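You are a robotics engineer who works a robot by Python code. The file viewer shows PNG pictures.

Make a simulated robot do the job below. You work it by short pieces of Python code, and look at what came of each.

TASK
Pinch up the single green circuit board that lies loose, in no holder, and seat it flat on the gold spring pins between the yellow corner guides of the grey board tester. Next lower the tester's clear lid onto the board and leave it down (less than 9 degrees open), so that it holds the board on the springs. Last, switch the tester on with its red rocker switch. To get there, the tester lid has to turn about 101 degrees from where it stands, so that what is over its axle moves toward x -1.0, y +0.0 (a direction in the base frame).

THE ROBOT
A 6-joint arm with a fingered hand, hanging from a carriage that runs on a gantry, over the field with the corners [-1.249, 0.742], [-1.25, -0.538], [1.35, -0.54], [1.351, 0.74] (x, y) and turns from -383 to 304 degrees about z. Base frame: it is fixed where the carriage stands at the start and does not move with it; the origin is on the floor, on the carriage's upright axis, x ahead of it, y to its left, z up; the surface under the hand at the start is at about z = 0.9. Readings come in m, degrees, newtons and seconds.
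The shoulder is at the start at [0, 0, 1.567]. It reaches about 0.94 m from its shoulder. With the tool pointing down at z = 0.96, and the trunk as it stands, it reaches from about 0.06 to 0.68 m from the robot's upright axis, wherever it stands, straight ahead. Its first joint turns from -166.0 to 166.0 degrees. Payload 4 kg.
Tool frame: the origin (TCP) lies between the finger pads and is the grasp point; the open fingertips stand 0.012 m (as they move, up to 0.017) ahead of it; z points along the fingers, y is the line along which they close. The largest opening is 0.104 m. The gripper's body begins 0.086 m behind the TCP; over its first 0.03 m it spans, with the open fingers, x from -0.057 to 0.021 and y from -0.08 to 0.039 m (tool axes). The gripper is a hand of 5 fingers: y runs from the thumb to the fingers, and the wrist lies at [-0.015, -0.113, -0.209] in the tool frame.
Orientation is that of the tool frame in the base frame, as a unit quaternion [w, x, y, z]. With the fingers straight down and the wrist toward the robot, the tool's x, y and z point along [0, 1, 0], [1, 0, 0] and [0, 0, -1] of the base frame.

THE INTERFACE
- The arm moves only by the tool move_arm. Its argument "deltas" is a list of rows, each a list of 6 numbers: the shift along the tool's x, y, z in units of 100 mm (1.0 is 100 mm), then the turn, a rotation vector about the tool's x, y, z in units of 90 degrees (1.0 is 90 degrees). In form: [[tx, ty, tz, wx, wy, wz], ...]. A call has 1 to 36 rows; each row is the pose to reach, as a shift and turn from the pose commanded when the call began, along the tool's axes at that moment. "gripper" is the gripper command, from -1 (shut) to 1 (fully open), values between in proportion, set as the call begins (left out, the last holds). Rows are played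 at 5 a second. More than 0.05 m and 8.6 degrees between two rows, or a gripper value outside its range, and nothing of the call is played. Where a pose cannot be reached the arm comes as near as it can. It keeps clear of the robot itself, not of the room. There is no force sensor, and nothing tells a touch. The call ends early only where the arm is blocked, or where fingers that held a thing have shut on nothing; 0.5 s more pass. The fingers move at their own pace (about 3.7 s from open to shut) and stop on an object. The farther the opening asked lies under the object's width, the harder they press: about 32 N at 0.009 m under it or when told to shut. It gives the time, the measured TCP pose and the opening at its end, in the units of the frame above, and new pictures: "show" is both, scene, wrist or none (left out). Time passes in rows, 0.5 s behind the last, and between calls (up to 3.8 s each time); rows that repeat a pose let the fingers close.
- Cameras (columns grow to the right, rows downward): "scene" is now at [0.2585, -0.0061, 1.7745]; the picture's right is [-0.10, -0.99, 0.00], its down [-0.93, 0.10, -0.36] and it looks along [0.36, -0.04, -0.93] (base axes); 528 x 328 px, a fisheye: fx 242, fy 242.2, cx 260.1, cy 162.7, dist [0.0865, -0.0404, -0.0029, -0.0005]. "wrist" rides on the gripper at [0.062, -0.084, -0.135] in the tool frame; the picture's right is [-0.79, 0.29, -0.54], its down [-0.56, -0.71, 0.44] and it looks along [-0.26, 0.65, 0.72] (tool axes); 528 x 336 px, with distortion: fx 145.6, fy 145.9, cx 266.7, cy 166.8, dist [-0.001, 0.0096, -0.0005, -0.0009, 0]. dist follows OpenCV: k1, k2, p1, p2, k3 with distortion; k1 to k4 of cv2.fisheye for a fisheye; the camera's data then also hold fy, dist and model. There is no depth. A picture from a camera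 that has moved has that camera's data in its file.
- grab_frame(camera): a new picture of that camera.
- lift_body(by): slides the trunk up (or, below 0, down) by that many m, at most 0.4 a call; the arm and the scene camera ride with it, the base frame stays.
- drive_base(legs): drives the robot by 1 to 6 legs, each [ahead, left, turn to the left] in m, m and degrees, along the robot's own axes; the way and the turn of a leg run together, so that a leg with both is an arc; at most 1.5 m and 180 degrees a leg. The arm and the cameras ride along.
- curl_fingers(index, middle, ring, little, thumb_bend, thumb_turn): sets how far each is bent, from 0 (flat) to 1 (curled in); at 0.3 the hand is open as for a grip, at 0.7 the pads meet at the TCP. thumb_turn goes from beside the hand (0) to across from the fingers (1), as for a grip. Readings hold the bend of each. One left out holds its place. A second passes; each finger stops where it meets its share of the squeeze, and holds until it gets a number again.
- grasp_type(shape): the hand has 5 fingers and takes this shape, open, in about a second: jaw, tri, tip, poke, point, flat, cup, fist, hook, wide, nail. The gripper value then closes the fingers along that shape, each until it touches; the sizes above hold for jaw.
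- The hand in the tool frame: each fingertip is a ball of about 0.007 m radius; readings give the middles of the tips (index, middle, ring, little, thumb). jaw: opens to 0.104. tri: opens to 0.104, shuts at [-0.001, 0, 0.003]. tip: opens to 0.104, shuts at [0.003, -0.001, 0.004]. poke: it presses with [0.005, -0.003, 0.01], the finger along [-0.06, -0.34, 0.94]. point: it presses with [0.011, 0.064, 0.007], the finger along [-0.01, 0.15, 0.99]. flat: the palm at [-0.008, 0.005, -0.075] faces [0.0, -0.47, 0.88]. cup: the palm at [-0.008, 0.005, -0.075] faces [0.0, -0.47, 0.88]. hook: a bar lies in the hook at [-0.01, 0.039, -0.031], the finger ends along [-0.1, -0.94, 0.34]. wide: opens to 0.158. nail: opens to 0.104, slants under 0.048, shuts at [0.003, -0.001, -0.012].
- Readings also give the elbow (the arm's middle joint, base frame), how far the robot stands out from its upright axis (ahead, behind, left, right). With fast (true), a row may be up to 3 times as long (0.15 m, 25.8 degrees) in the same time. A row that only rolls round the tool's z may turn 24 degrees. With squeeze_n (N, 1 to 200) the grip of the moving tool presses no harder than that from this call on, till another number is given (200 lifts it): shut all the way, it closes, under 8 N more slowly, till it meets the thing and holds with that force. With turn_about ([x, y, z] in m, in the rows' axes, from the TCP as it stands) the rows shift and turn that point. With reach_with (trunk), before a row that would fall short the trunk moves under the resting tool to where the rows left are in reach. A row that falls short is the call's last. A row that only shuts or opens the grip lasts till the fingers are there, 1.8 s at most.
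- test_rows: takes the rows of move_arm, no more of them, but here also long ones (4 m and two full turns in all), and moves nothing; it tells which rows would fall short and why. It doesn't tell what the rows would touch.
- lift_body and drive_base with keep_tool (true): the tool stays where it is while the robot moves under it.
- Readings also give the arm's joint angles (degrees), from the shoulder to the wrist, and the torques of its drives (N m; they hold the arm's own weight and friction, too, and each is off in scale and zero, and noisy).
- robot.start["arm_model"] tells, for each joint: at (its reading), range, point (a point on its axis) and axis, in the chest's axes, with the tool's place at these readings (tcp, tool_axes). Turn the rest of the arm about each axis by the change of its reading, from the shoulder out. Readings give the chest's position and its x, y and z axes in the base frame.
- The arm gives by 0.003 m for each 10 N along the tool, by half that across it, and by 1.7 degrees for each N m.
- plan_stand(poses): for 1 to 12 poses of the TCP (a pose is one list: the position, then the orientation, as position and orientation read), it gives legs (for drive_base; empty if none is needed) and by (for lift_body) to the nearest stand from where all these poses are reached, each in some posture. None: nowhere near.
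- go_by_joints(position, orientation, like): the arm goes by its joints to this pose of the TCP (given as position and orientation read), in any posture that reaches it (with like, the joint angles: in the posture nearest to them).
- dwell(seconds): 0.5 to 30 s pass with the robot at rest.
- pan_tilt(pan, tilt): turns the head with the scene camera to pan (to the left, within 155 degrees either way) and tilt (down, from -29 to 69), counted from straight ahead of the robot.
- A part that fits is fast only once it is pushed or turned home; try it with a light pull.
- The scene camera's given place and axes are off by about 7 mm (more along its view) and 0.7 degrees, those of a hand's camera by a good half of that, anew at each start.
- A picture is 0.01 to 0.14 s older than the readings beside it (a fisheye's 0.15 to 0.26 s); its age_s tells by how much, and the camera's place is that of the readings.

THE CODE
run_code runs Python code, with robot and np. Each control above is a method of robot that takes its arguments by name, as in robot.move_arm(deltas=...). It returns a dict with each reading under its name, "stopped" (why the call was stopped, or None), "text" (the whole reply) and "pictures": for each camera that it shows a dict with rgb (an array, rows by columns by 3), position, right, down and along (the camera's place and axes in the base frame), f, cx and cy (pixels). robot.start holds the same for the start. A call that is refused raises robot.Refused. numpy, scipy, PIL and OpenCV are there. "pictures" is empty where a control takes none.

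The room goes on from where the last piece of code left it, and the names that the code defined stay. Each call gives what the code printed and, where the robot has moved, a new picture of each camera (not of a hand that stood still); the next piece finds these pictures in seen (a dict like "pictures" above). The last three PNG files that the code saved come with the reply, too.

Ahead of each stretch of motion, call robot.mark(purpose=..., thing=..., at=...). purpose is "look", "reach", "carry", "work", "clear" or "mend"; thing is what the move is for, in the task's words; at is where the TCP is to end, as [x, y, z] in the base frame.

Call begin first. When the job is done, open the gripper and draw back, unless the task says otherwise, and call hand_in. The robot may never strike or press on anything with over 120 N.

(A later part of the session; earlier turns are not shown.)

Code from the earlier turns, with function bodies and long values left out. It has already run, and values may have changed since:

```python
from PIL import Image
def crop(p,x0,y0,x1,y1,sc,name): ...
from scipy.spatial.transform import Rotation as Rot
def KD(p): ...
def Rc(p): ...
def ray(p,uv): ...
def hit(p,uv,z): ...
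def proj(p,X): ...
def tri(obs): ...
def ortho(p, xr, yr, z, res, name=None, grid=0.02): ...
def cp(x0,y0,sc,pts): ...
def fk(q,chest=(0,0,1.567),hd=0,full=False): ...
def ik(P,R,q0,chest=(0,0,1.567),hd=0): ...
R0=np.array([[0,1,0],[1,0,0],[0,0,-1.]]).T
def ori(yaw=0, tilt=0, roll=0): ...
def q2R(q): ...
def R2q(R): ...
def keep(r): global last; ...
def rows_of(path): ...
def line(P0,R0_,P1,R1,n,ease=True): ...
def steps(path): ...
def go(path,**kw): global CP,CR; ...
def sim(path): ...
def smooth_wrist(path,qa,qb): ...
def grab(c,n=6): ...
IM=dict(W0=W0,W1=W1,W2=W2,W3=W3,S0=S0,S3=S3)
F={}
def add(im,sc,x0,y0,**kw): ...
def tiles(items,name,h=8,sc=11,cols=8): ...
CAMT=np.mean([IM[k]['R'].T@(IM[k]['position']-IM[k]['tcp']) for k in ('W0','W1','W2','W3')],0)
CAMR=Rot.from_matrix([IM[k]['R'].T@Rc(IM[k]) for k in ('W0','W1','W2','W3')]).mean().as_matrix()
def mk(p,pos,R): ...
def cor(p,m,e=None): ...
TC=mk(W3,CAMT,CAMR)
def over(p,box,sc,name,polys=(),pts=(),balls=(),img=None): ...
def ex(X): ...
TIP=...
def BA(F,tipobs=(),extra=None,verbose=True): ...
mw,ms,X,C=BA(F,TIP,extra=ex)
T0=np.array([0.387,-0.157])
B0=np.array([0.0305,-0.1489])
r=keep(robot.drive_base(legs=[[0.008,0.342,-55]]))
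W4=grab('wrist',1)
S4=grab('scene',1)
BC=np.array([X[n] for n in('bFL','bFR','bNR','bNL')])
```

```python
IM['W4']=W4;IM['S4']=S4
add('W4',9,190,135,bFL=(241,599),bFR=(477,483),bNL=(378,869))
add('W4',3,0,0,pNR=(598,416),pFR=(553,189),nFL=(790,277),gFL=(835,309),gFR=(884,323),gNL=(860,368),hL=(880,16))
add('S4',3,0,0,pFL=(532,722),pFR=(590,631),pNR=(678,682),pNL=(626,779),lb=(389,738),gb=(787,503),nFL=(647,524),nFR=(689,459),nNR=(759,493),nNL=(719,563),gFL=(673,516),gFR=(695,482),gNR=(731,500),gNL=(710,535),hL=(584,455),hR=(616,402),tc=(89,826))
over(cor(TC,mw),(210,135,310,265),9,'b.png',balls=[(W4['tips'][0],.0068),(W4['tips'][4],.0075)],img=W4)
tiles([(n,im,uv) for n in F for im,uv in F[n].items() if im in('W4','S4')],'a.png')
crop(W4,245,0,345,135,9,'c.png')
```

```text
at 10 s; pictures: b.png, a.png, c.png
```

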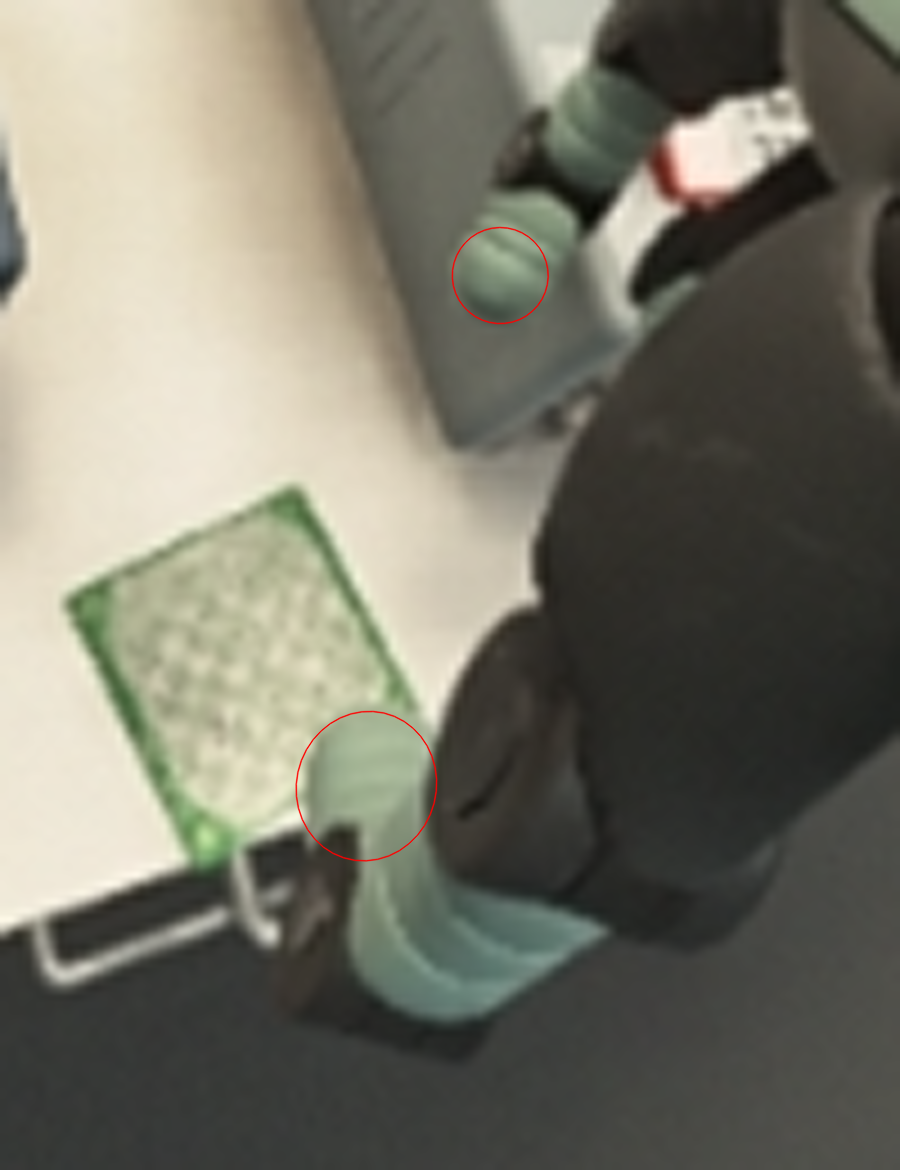

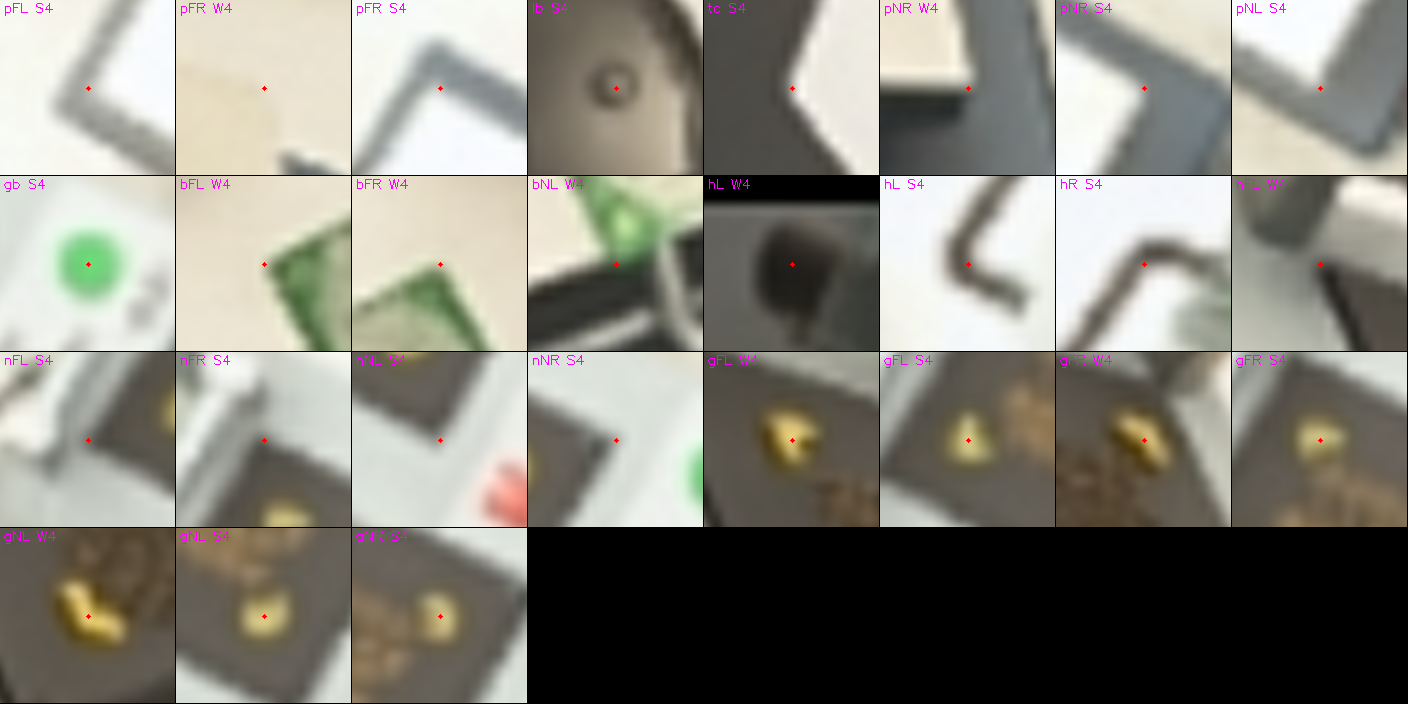

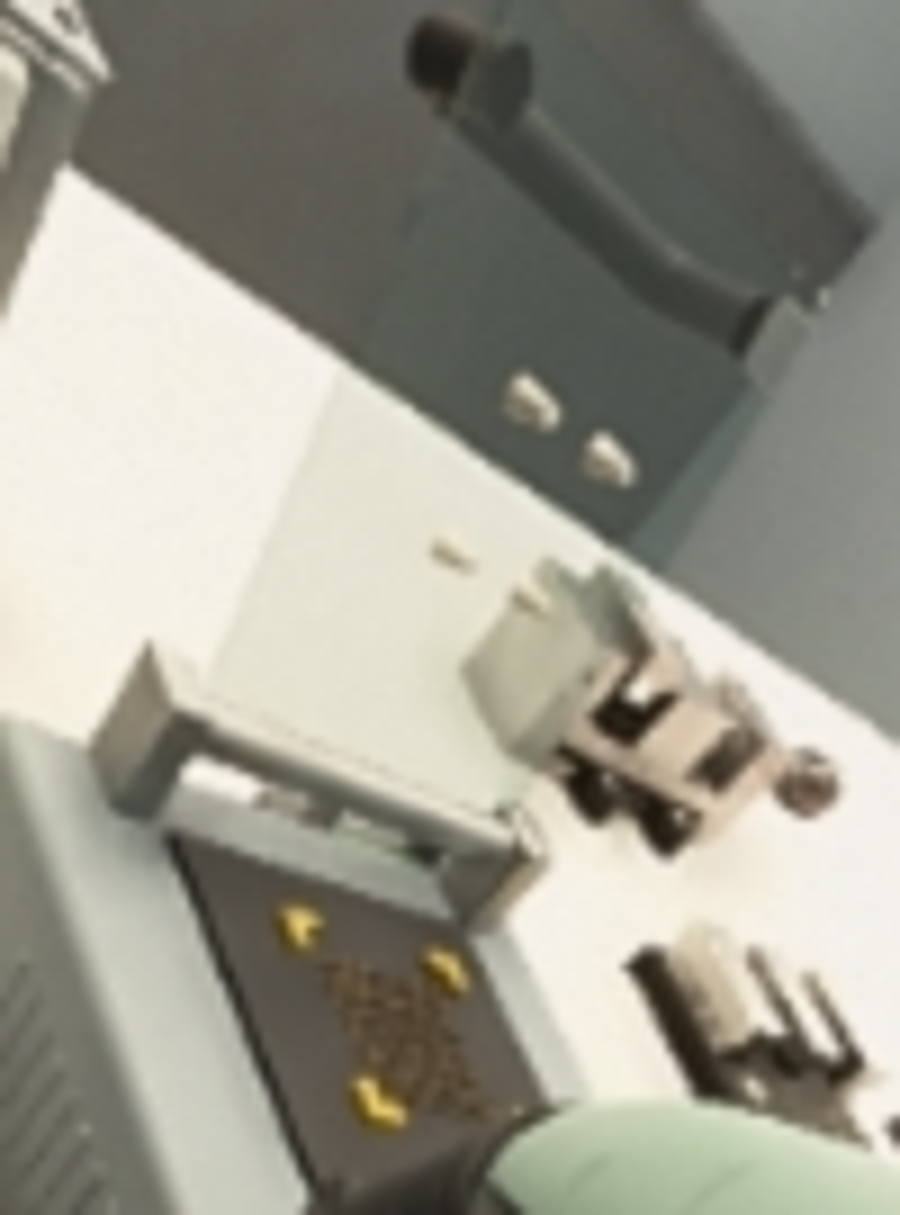

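```python
adj={'pNR':{'W4':(8,-2)},'pFR':{'W4':(3,0)},'lb':{'S4':(-3,-3)},'hL':{'S4':(-8,-3),'W4':(3,5)},'nFL':{'W4':(7,-2)},'bFL':{'W4':(2,1)},'bNL':{'W4':(-3,4)}}
for n in adj:
    for im,d in adj[n].items(): F[n][im]=F[n][im]+np.array(d)/11
add('W4',9,245,0,pegLL=(470,560),pegUR=(628,477),blkF=(150,640),blkN=(178,712))
F['blkN']={'W4':F['blkN']['W4'],'W1':cp(195,250,12,(380,567)),'W0':cp(240,250,12,(430,603))}
F['blkF']={'W4':F['blkF']['W4'],'W1':cp(195,250,12,(415,450)),'W0':cp(240,250,12,(445,507))}
TIP+=[(W4['tips'][0],cp(210,135,9,(501,274))),(W4['tips'][4],cp(210,135,9,(375,779)))]
mw,ms,X,C=BA(F,TIP,extra=ex)
```

```text
cost 86.82777639718367 mw [ 6.6039  3.7368 -3.7954] [-0.1116  0.2433 -0.1695] sd [0.4843 0.3869 0.7047] [0.0982 0.1535 0.0922] 
ms [ 4.2817 -3.3395 -4.8109] [-0.3071  0.8662  0.0811]
pFL [0.5749 0.0103 0.9746] [0.8 0.7 0.9] {'W0': [0.0, 0.1], 'W1': [0.1, -0.2], 'W2': [0.6, -0.3], 'W3': [-0.6, -0.4], 'S3': [0.6, 0.7], 'S4': [0.7, -0.0]}
pFR [ 0.5745 -0.1087  0.9747] [0.8 0.7 0.9] {'W0': [0.2, 0.1], 'W1': [0.1, 0.1], 'W2': [0.0, -0.0], 'S3': [-0.0, 0.6], 'W4': [-0.1, 0.0], 'S4': [-0.7, -0.1]}
kFR [0.564  0.1172 0.9396] [1.  0.9 1.3] {'W0': [-0.3, 0.3], 'W2': [-0.0, -0.0], 'W3': [0.4, 0.3], 'S3': [-0.8, -0.5]}
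lb [0.7448 0.1338 0.9237] [1.3 1.2 1.6] {'W0': [0.4, -0.1], 'W1': [-0.1, -0.0], 'W2': [-0.3, -0.4], 'W3': [0.0, 0.3], 'S3': [0.4, 0.2], 'S4': [0.0, -0.0]}
tc [1.1549 0.5965 0.9017] [3.1 3.1 1.6] {'W0': [-0.0, 0.0], 'W1': [-0.1, 0.1], 'S0': [0.1, -0.2], 'S4': [-0.1, 0.0]}
binL [1.1316 0.3344 1.0189] [6.5 4.  5. ] {'W0': [0.1, -0.1], 'W1': [-0.1, 0.1]}
binR [1.1319 0.1849 1.027 ] [7.2 2.8 5.5] {'W0': [-0.0, 0.0], 'W1': [0.0, -0.0]}
sN [0.7571 0.0593 1.0251] [1.3 1.1 1.3] {'W1': [0.2, 0.2], 'W2': [0.3, 0.2], 'W3': [-0.3, -0.3], 'S3': [-0.7, -0.1]}
pNR [ 0.4553 -0.1088  0.9747] [0.6 0.5 0.9] {'W2': [0.2, 0.2], 'W3': [-0.2, 0.1], 'S3': [0.3, 0.0], 'W4': [-0.3, -0.2], 'S4': [0.2, -0.0]}
pNL [0.4559 0.0106 0.9747] [0.7 0.7 0.9] {'W2': [-0.3, 0.2], 'W3': [0.1, 0.0], 'S3': [-0.0, -0.3], 'S4': [-0.4, -0.6]}
kFRb [0.5642 0.1168 0.9017] [1.5 1.4 1.5] {'W2': [-0.1, -0.0], 'W3': [0.1, 0.0]}
gb [ 0.4449 -0.3506  0.9725] [0.9 1.2 1.3] {'W2': [0.1, -0.1], 'W3': [-0.0, -0.1], 'S3': [-0.0, -0.2], 'S0': [0.2, 0.1], 'S4': [0.3, 0.3]}
bFL [ 0.3988 -0.1375  0.9027] [0.6 0.6 1.3] {'W2': [0.2, 0.1], 'W3': [-0.2, 0.1], 'S0': [-0.2, 0.4], 'W4': [-0.1, -0.3]}
bFR [ 0.4112 -0.1835  0.9027] [0.7 0.8 1.3] {'W2': [0.0, -0.0], 'W3': [0.0, 0.2], 'S0': [-0.0, -0.1], 'W4': [-0.2, 0.0]}
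bNR [ 0.3646 -0.1959  0.9027] [0.7 0.9 1.3] {'W2': [-0.1, 0.0], 'S0': [0.2, -0.2]}
bNL [ 0.3525 -0.1493  0.9027] [0.6 0.7 1.3] {'W2': [-0.3, -0.0], 'W3': [0.1, -0.1], 'S0': [0.0, -0.1], 'W4': [0.2, 0.0]}
hL [ 0.6518 -0.2607  1.0792] [0.9 0.9 0.9] {'W1': [0.3, -0.1], 'W0': [0.0, 0.7], 'W3': [0.6, 0.5], 'S3': [-0.0, 0.0], 'S0': [-0.3, -0.0], 'W4': [-0.9, -0.0], 'S4': [-0.6, 0.2]}
hR [ 0.6545 -0.3395  1.076 ] [1.1 1.6 1.8] {'W1': [0.0, -0.3], 'W0': [-0.1, 0.4], 'S3': [-0.3, 0.3], 'S0': [-0.5, -0.2], 'S4': [0.5, -1.6]}
pegLL [ 0.5935 -0.2858  1.037 ] [0.9 1.1 1.1] {'W1': [-0.4, -0.1], 'W0': [-0.1, -0.3], 'W4': [0.6, 0.1]}
pegUR [ 0.6002 -0.3126  1.0609] [1.  1.1 1. ] {'W1': [-0.2, -0.2], 'W4': [0.2, 0.1]}
blkN [ 0.5841 -0.2366  0.991 ] [0.9 1.  1.1] {'W4': [0.0, 0.0], 'W1': [-0.1, -0.3], 'W0': [0.2, 0.3]}
blkF [ 0.6022 -0.2349  0.9924] [0.9 1.  1.1] {'W4': [-0.2, 0.0], 'W1': [-0.0, 0.1], 'W0': [0.3, 0.0]}
nFL [ 0.5799 -0.2491  0.969 ] [0.9 1.  1.2] {'W1': [0.4, -0.3], 'W0': [0.3, -0.1], 'S3': [-0.5, 0.4], 'S0': [-0.2, 0.2], 'W4': [0.4, 0.1], 'S4': [0.0, 0.7]}
nFR [ 0.581  -0.3487  0.9669] [1.  1.5 2.1] {'W1': [-0.3, 0.4], 'W0': [-0.3, -0.2], 'S3': [0.1, -0.1], 'S0': [0.2, -0.2], 'S4': [-0.2, -0.4]}
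lidL [ 0.6242 -0.2483  1.098 ] [0.9 0.9 1. ] {'W1': [0.4, 0.2], 'W3': [-0.2, -0.2]}
lidR [ 0.6228 -0.3484  1.0972] [1.1 4.7 4.5] {'W1': [-0.0, 0.6], 'W0': [0.0, -0.7]}
nNL [ 0.4835 -0.2501  0.9649] [2.4 2.1 9.5] {'S3': [0.0, -0.1], 'S0': [0.2, 0.1], 'S4': [-0.1, 0.2]}
nNR [ 0.4823 -0.347   0.9696] [1.  1.5 2.2] {'S3': [-0.1, 0.0], 'S0': [0.3, -0.0], 'W2': [-0.0, -0.0], 'S4': [-0.1, 0.1]}
gFL [ 0.5568 -0.2737  0.9721] [0.8 1.  1.2] {'S3': [0.1, -0.4], 'S0': [0.3, 0.5], 'W1': [-0.1, -0.1], 'W0': [-0.0, -0.0], 'W4': [-0.1, -0.2], 'S4': [0.3, 0.2]}
gFR [ 0.5567 -0.3234  0.9729] [0.9 1.1 1.3] {'S3': [0.4, -0.5], 'S0': [-0.0, 0.3], 'W1': [-0.3, 0.0], 'W0': [-0.1, -0.0], 'W4': [0.1, -0.1], 'S4': [-0.1, -0.1]}
gNL [ 0.5069 -0.2732  0.9721] [1.  1.1 1.4] {'S3': [0.1, -0.0], 'S0': [0.1, -0.4], 'W4': [0.0, 0.0], 'S4': [0.1, 0.3]}
gNR [ 0.5063 -0.3236  0.9723] [1.1 1.5 2.3] {'S3': [0.3, 0.3], 'S0': [-0.3, -0.2], 'W2': [0.0, -0.1], 'S4': [0.2, 0.0]}
tip [ 0.002  -0.2064]
tip [0.4275 0.2403]
tip [0.3935 0.1944]
tip [-0.0654 -0.076 ]
tip [ 0.1978 -0.7147]
tip [-0.0184  0.1359]
tip [-0.6884  0.2743]
at 10 s; pictures: none, as the robot has not moved
```

```python
CH=tuple(last['chest position']);HD=-56.11
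def camtcp(W):
    R=Rot.from_matrix(Rc(W)).as_matrix()@CAMR.T;return W['position']-R@CAMT,R
print(camtcp(W4)[0],W4['tcp'])
CP=(camtcp(W4)[0]+W4['tcp'])/2;CP[2]=0.975;CR=ori(14.5-56.11)
path=line(CP,CR,[0.3773,-0.1684,0.922],ori(-80.5),8);print(steps(path))
print(robot.test_rows(deltas=rows_of(path))['text'])
r=go(path);print(r['fingertips'])
W5=grab('wrist',1);print(camtcp(W5)[0])
BC=np.array([X[n] for n in('bFL','bFR','bNR','bNL')])
def tipsw(W): return W['tcp']+W['tips']@W['R'].T
T=tipsw(W5);print(T[[0,4]])
over(cor(W5,mw),(200,120,330,265),8,'a.png',polys=[BC],pts=[[*T[0][:2],0.901],[*T[4][:2],0.901]],balls=[(T[0],.0068),(T[4],.0075)])
```

```text
[ 0.3833 -0.1645  0.9749] [ 0.3844 -0.1627  0.9755]
(np.float64(0.00827333002582386), np.float64(6.000605468749999))
every row is in reach
fingertips at the last pose, as now bent (base frame): [[0.393, -0.201, 0.928], [0.367, -0.166, 0.969], [0.351, -0.165, 0.977], [0.335, -0.166, 0.984], [0.372, -0.131, 0.929]]
{'stopped': None, 't': 11.8, 'position': [0.377, -0.167, 0.9229], 'orientation': [0.001, 0.997, 0.08, 0.001], 'opening': 0.0573, 'joint angles': [-14.9, -15.1, 0.0, 100.3, 35.8, -49.1, 4.7], 'joint torques': [2.45, 5.32, -2.81, 6.69, -0.07, 0.62, -0.15]}
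err mm [-0.3  1.4  0.9] deg [-0.1047 -0.1237 -0.3247]
[[0.0091, 0.0346, -0.0059], [-0.0099, -0.0037, -0.0467], [-0.0255, -0.007, -0.0549], [-0.0421, -0.0088, -0.062], [0.001, -0.0375, -0.0069]]
[ 0.3783 -0.1685  0.9235]
[[ 0.3915 -0.1997  0.9289]
 [ 0.372  -0.1298  0.9297]]
at 12 s; pictures: scene, wrist, a.png
```

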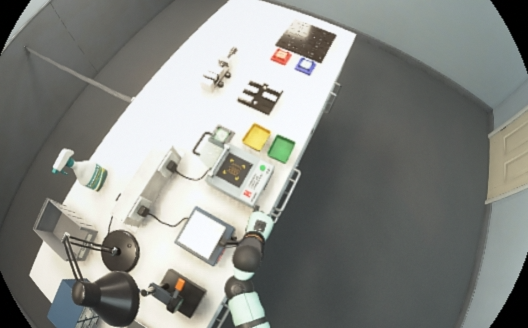

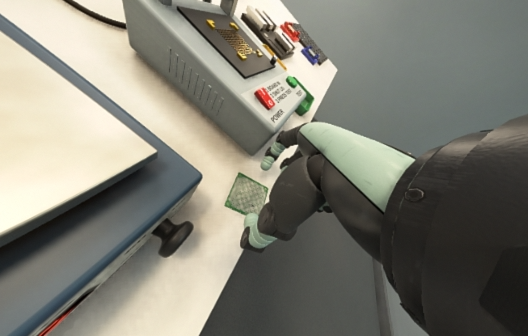

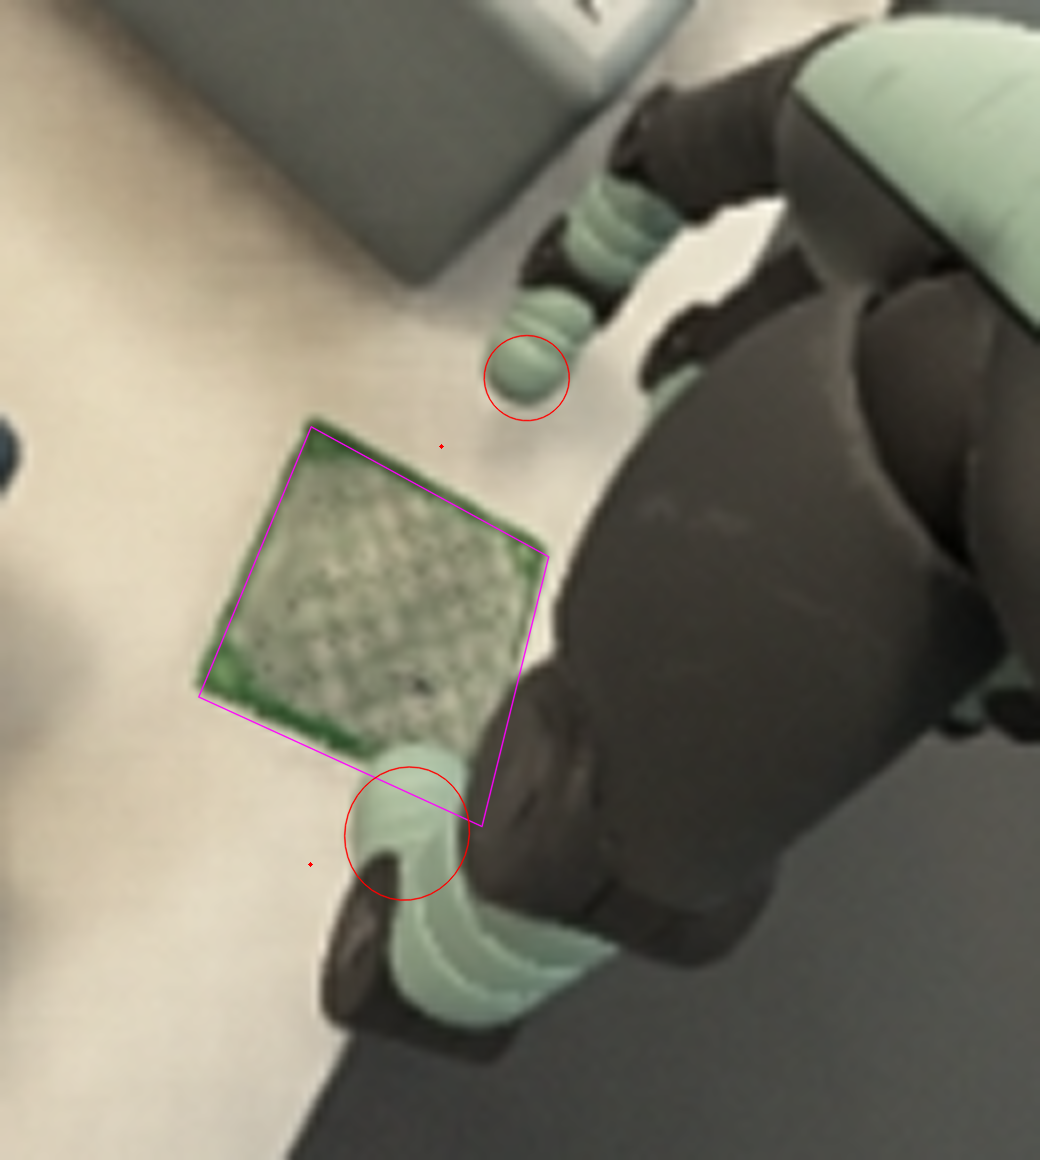

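```python
IM['W5']=W5
add('W5',8,200,120,bFR=(312,416),bNR=(550,547),bFL=(195,685))
# rebuild wrist poses from the mean of the TCP reading and the camera reading
def fuse(W):
    if 'raw' not in W: W['raw']=camtcp(W)
    p,R=W['raw'];p=(p+W['tcp'])/2;R=Rot.from_matrix([R,W['R']]).mean().as_matrix()
    W['position']=p+R@CAMT;W['right'],W['down'],W['along']=(R@CAMR).T;W['ft']=p;W['fR']=R
for k in IM:
    if k[0]=='W': fuse(IM[k])
mw,ms,X,C=BA(F,TIP,extra=ex,verbose=False);print(mw)
BC=np.array([X[n] for n in('bFL','bFR','bNR','bNL')]);print(BC,BC.mean(0),np.linalg.norm(BC-np.roll(BC,1,0),axis=1))
def toolpose(c):
    T=cor(TC,mw);R=Rc(c)@Rc(T).T;return c['position']-R@T['position'],R
for k in IM:
    if k[0]=='W': print(k,toolpose(C[k])[0],IM[k]['tcp'],IM[k]['raw'][0],IM[k].get('CP'))
p,R=toolpose(C['W5']);print((BC-p)@R,((BC-p)@R).mean(0))
crop(W5,160,0,320,130,9,'a.png')
```

```text
[ 0.0065  0.0038 -0.0035 -0.0017  0.0049 -0.0034]
[[ 0.3993 -0.1376  0.9023]
 [ 0.4115 -0.1839  0.9024]
 [ 0.3648 -0.1963  0.9024]
 [ 0.3528 -0.1494  0.9023]] [ 0.3821 -0.1668  0.9024] [0.0479 0.0479 0.0484 0.0484]
W0 [0.6625 0.0524 1.3037] [0.663  0.0526 1.3038] [0.6627 0.0525 1.3035] None
W1 [ 0.6921 -0.0962  1.3037] [ 0.692  -0.0955  1.3038] [ 0.6918 -0.0966  1.3039] None
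W2 [ 0.4707 -0.1472  1.0796] [ 0.4708 -0.1483  1.0796] [ 0.4709 -0.1474  1.079 ] [ 0.47  -0.145  1.08 ]
W3 [ 0.3874 -0.1567  0.9755] [ 0.3873 -0.1566  0.9752] [ 0.3877 -0.1562  0.976 ] [ 0.387 -0.158  0.975]
W4 [ 0.3842 -0.1637  0.9753] [ 0.3844 -0.1627  0.9755] [ 0.3833 -0.1645  0.9749] [ 0.387 -0.158  0.975]
W5 [ 0.3777 -0.1675  0.9229] [ 0.377  -0.167   0.9229] [ 0.3783 -0.1685  0.9235] [ 0.3773 -0.1684  0.922 ]
[[ 0.0262 -0.026   0.0205]
 [ 0.0308  0.0216  0.0206]
 [-0.0174  0.0263  0.0206]
 [-0.0216 -0.0219  0.0205]] [ 0.0045 -0.      0.0206]
at 12 s; pictures: a.png
```

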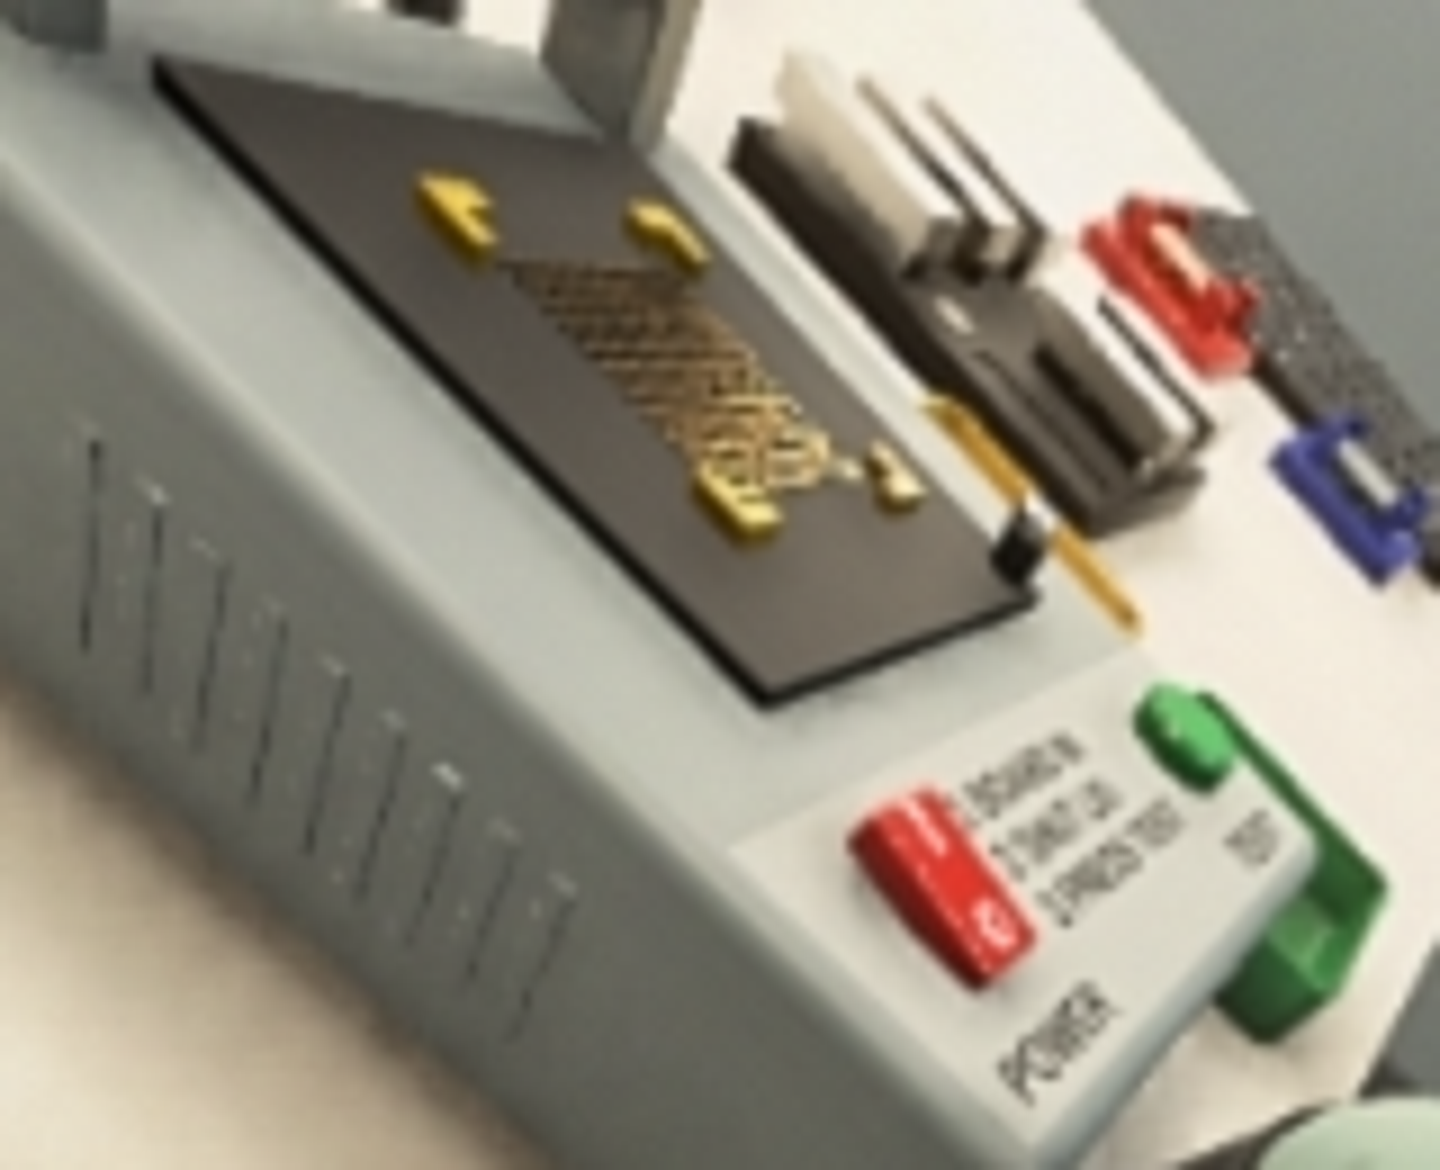

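```python
P=CP+CR@np.array([0,0.0007,0.0222])
path=[(CP+(P-CP)*u,CR) for u in (0.3,0.6,0.8,0.92,1.0)]
r=go(path);print(r['fingertips'],r['bend'])
W6=grab('wrist',1);print(camtcp(W6)[0],CP)
TCc=cor(TC,mw)
over(TCc,(200,120,330,265),8,'a.png',polys=[(BC-p)@R-[0,0.0007,0.0222]],balls=[(W6['tips'][0],.0068),(W6['tips'][4],.0075)],img=W6)
```

```text
{'stopped': None, 't': 12.9, 'position': [0.3784, -0.1695, 0.9007], 'orientation': [0.001, 0.997, 0.08, 0.001], 'opening': 0.0566, 'joint angles': [-13.7, -14.4, 0.0, 96.1, 32.5, -46.1, 7.6], 'joint torques': [3.57, 4.02, -2.37, 3.73, -0.51, 0.24, -0.06]}
err mm [ 0.9845 -0.4096  0.9   ] deg [-0.1047 -0.1237 -0.3247]
[[0.0091, 0.0346, -0.0059], [-0.0099, -0.0037, -0.0467], [-0.0255, -0.007, -0.0549], [-0.0421, -0.0088, -0.062], [0.001, -0.0375, -0.0069]] [0.53, 0.93, 0.95, 0.96, 0.38, 1.0]
[ 0.3806 -0.1694  0.9022] [ 0.3774 -0.1691  0.8998]
at 13 s; pictures: scene, wrist, a.png
```

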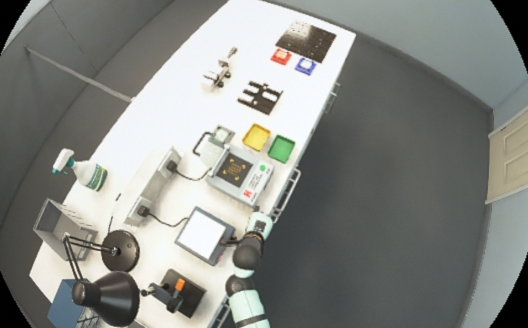

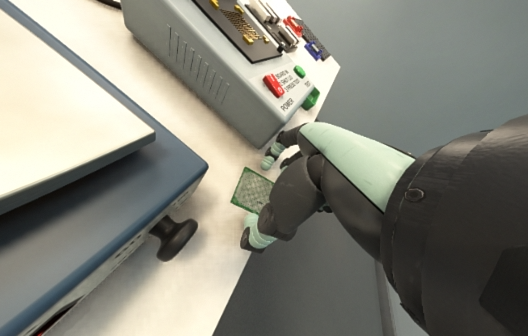

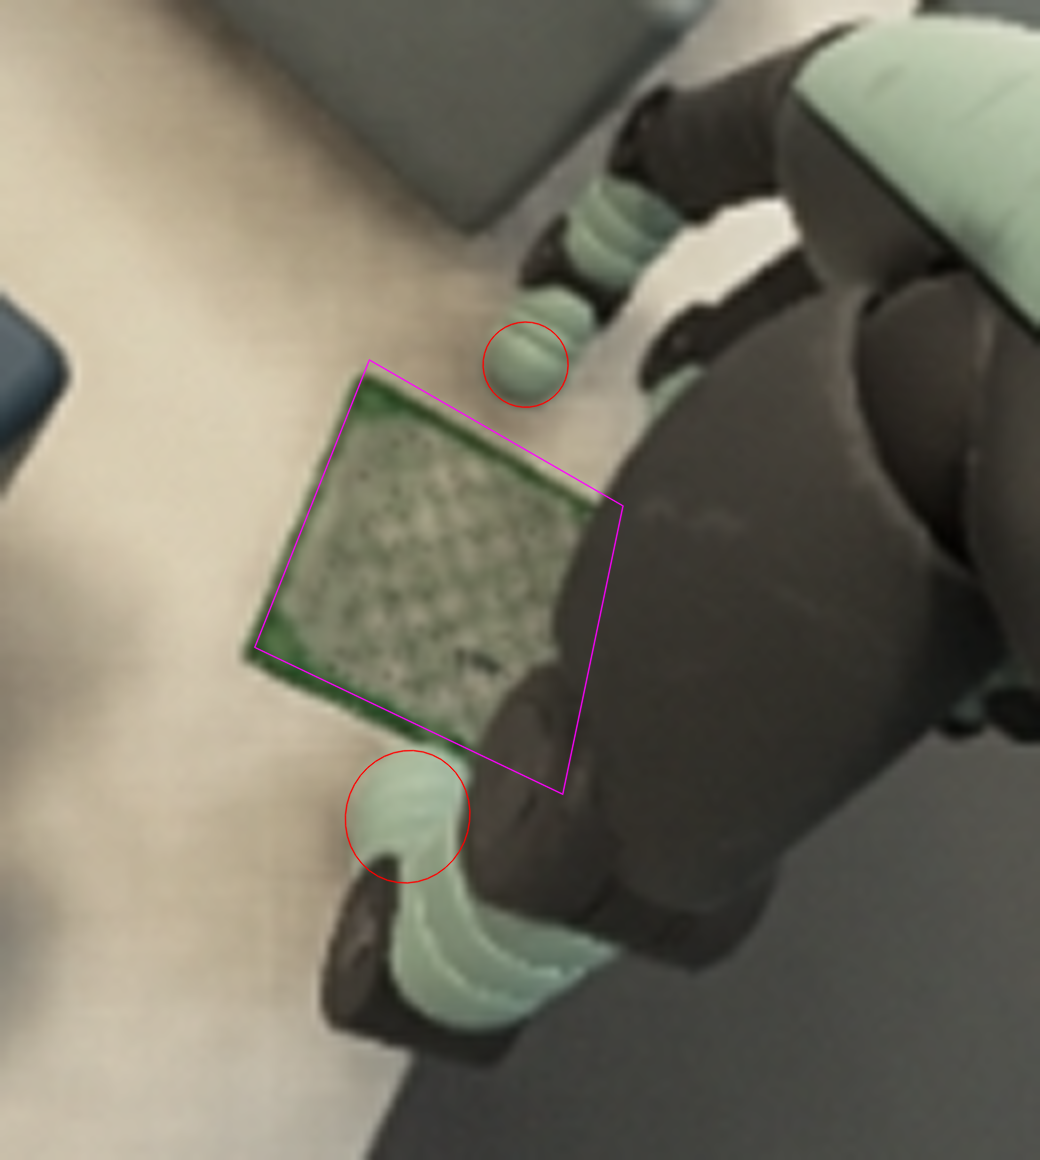

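```python
P=CP+np.array([0,0,-0.0025])
path=[(CP+(P-CP)*u,CR) for u in (0.3,0.7,1.0)]
r=go(path,gripper=-0.08,squeeze_n=5);print(r['fingertips'],r['bend'])
W7=grab('wrist',1);print(camtcp(W7)[0],CP)
over(TCc,(200,120,330,265),8,'a.png',polys=[(BC-p)@R-[0,0.0007,0.0222]],balls=[(W7['tips'][0],.0068),(W7['tips'][4],.0075)],img=W7)
```

```text
{'stopped': 'stopped in row 3: the held thing left the tool; the commanded pose is now the measured one', 't': 14.3, 'position': [0.3765, -0.1678, 0.8972], 'orientation': [0.001, 0.997, 0.08, 0.001], 'opening': 0.047, 'joint angles': [-13.7, -14.4, 0.0, 95.1, 32.1, -45.4, 8.1], 'joint torques': [3.44, 4.21, -2.72, 6.36, -0.27, 0.8, -0.09]}
t: 14.3
position: [0.3765, -0.1678, 0.8972]
orientation: [0.001, 0.997, 0.08, 0.001]
opening: 0.047
shape: nail
bend: [0.62, 0.94, 0.96, 0.97, 0.39, 1.0]
fingertips: [[0.0095, 0.0292, -0.0118], [-0.0101, -0.0044, -0.0476], [-0.0262, -0.0065, -0.0572], [-0.0419, -0.0098, -0.0622], [-0.0001, -0.0309, -0.0117]]
joint angles: [-13.7, -14.4, 0.0, 95.1, 32.1, -45.4, 8.1]
joint torques: [3.44, 4.21, -2.72, 6.36, -0.27, 0.8, -0.09]
elbow: [0.1508, 0.1784, 1.1931]
joints allow a turn about the tool's z of: [40.0, -90.0]
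trunk travel left (down, up): [-0.517, 0.081]
robot x, y, heading: [0.1977, 0.1369, -56.1]
stands out: [0.426, 0.122, 0.101, 0.094]
chest position: [0.1914, 0.1374, 1.5674]
chest axes: [[0.5574, -0.8302, 0.0], [0.8302, 0.5574, 0.0], [0.0, 0.0, 1.0]]
head pan, tilt: [-5.9, 68.8]
stopped in row 3: the held thing left the tool; the commanded pose is now the measured one
err mm [-0.9155  1.2904 -2.6   ] deg [-0.1047 -0.1237 -0.3247]
[[0.0095, 0.0292, -0.0118], [-0.0101, -0.0044, -0.0476], [-0.0262, -0.0065, -0.0572], [-0.0419, -0.0098, -0.0622], [-0.0001, -0.0309, -0.0117]] [0.62, 0.94, 0.96, 0.97, 0.39, 1.0]
[ 0.3778 -0.168   0.8962] [ 0.3774 -0.1691  0.8998]
at 14 s; pictures: scene, wrist, a.png
```

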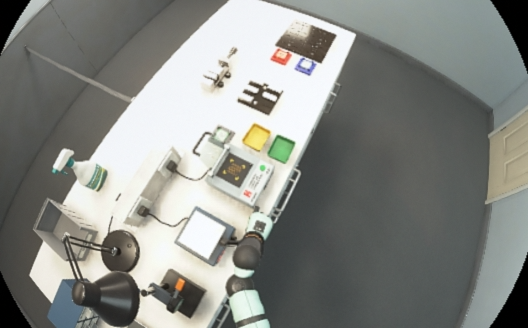

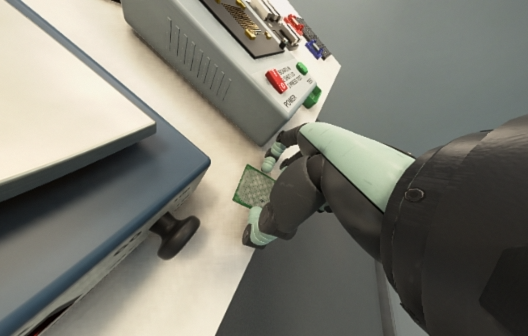

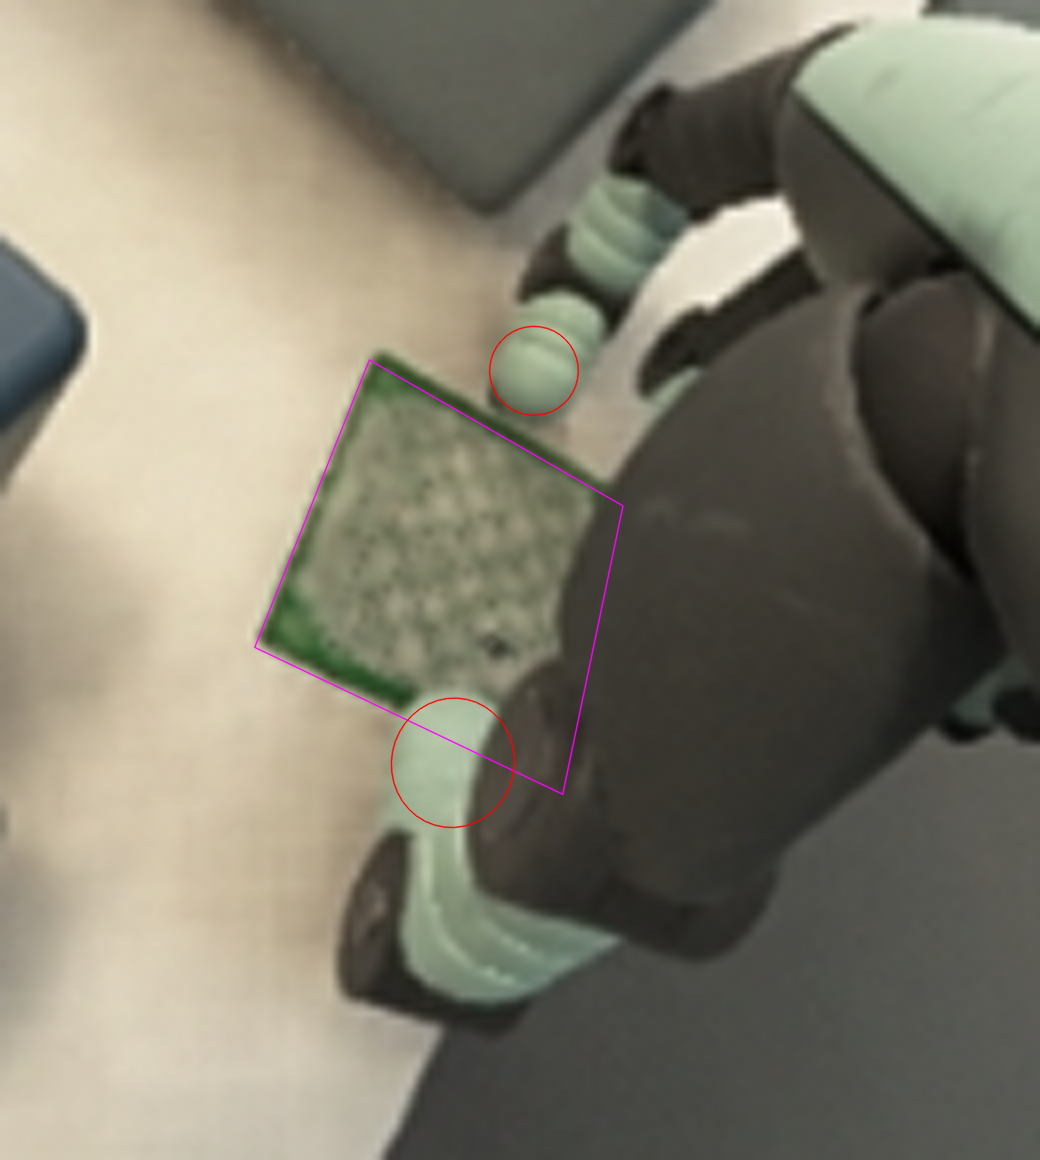

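```python
CP=np.array([0.3773,-0.1684,0.8970])
print('nail',hit(TCc,cp(200,120,8,(494,404)),-0.005),'board',hit(TCc,cp(200,120,8,[(378,350),(258,637)]),-0.0053))
P=CP+np.array([0,0,-0.0023])
r=go([((P+CP)/2,CR),(P,CR)]);print(r['fingertips'],r['bend'])
W8=grab('wrist',1);print(camtcp(W8)[0],CP)
a=over(TCc,(222,145,292,230),11,None,img=W7);b=over(TCc,(222,145,292,230),11,None,img=W8)
Image.fromarray(np.hstack([a,b])).save('a.png')
```

```text
nail [[ 0.011   0.0249 -0.005 ]] board [[ 0.0309  0.0204 -0.0053]
 [ 0.0271 -0.027  -0.0053]]
{'stopped': None, 't': 15.1, 'position': [0.3781, -0.1685, 0.8953], 'orientation': [0.001, 0.997, 0.08, 0.001], 'opening': 0.048, 'joint angles': [-13.6, -14.3, 0.0, 94.7, 31.8, -45.0, 8.4], 'joint torques': [3.94, 4.1, -2.72, 5.22, -0.36, 0.54, -0.16]}
err mm [ 0.8 -0.1  0.6] deg [-0.1047 -0.1237 -0.3247]
[[0.0093, 0.0299, -0.0115], [-0.0105, -0.0042, -0.0467], [-0.0259, -0.0068, -0.0555], [-0.0419, -0.0098, -0.0622], [0.0002, -0.0319, -0.0127]] [0.61, 0.93, 0.95, 0.96, 0.39, 1.0]
[ 0.3788 -0.1666  0.8956] [ 0.3773 -0.1684  0.8947]
at 15 s; pictures: scene, wrist, a.png
```

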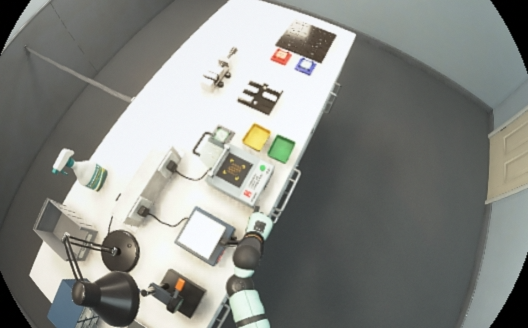

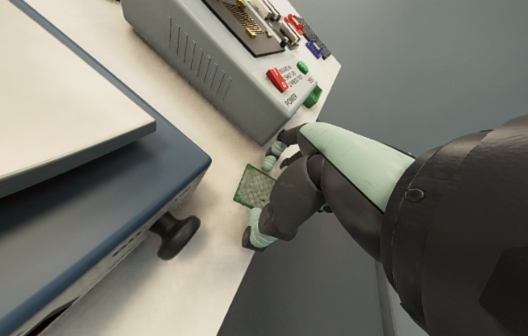

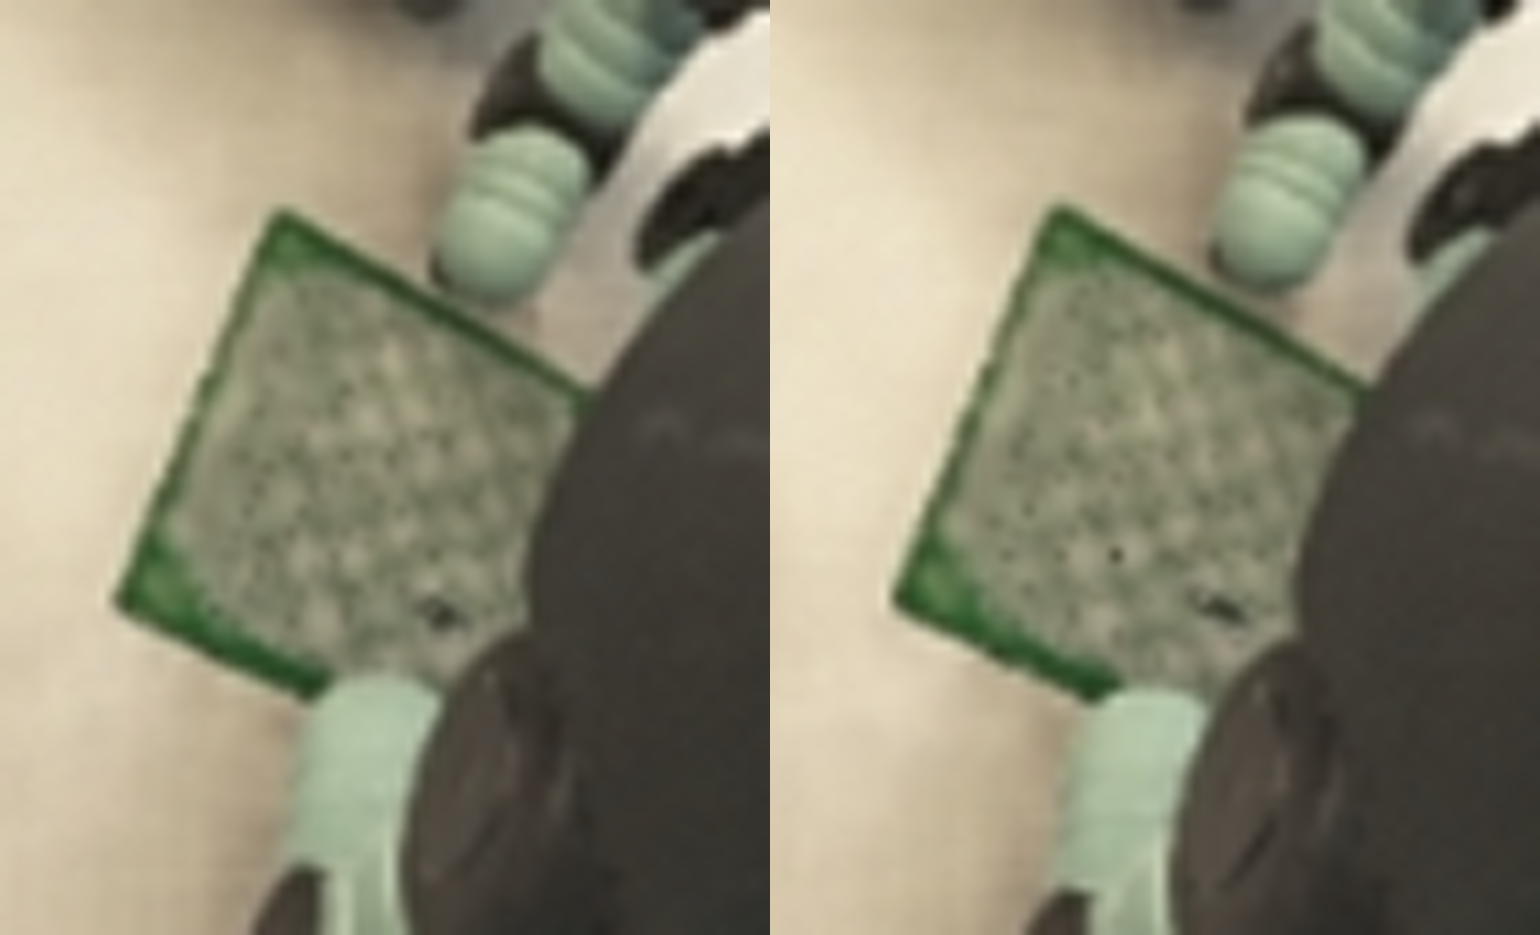

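```python
r=go([(CP,CR)],gripper=-1,squeeze_n=5);print(r['fingertips'],r['bend'])
W9=grab('wrist',1);print(camtcp(W9)[0],CP)
a=over(TCc,(222,145,292,230),11,None,img=W8);b=over(TCc,(222,145,292,230),11,None,img=W9)
Image.fromarray(np.hstack([a,b])).save('a.png')
```

```text
{'stopped': None, 't': 16.2, 'position': [0.3784, -0.1688, 0.8956], 'orientation': [0.002, 0.997, 0.08, 0.002], 'opening': 0.0405, 'joint angles': [-13.7, -14.3, 0.0, 94.7, 31.9, -45.0, 8.5], 'joint torques': [3.06, 3.39, -2.36, 5.49, -0.19, 0.39, -0.17]}
err mm [ 1.1 -0.4  0.9] deg [-0.2094 -0.2473 -0.3247]
[[0.0082, 0.0273, -0.0123], [-0.0102, -0.0042, -0.051], [-0.0261, -0.0075, -0.0591], [-0.0422, -0.0092, -0.0647], [0.0004, -0.0292, -0.0137]] [0.64, 0.96, 0.98, 0.98, 0.4, 1.0]
[ 0.3791 -0.167   0.8959] [ 0.3773 -0.1684  0.8947]
at 16 s; pictures: scene, wrist, a.png
```

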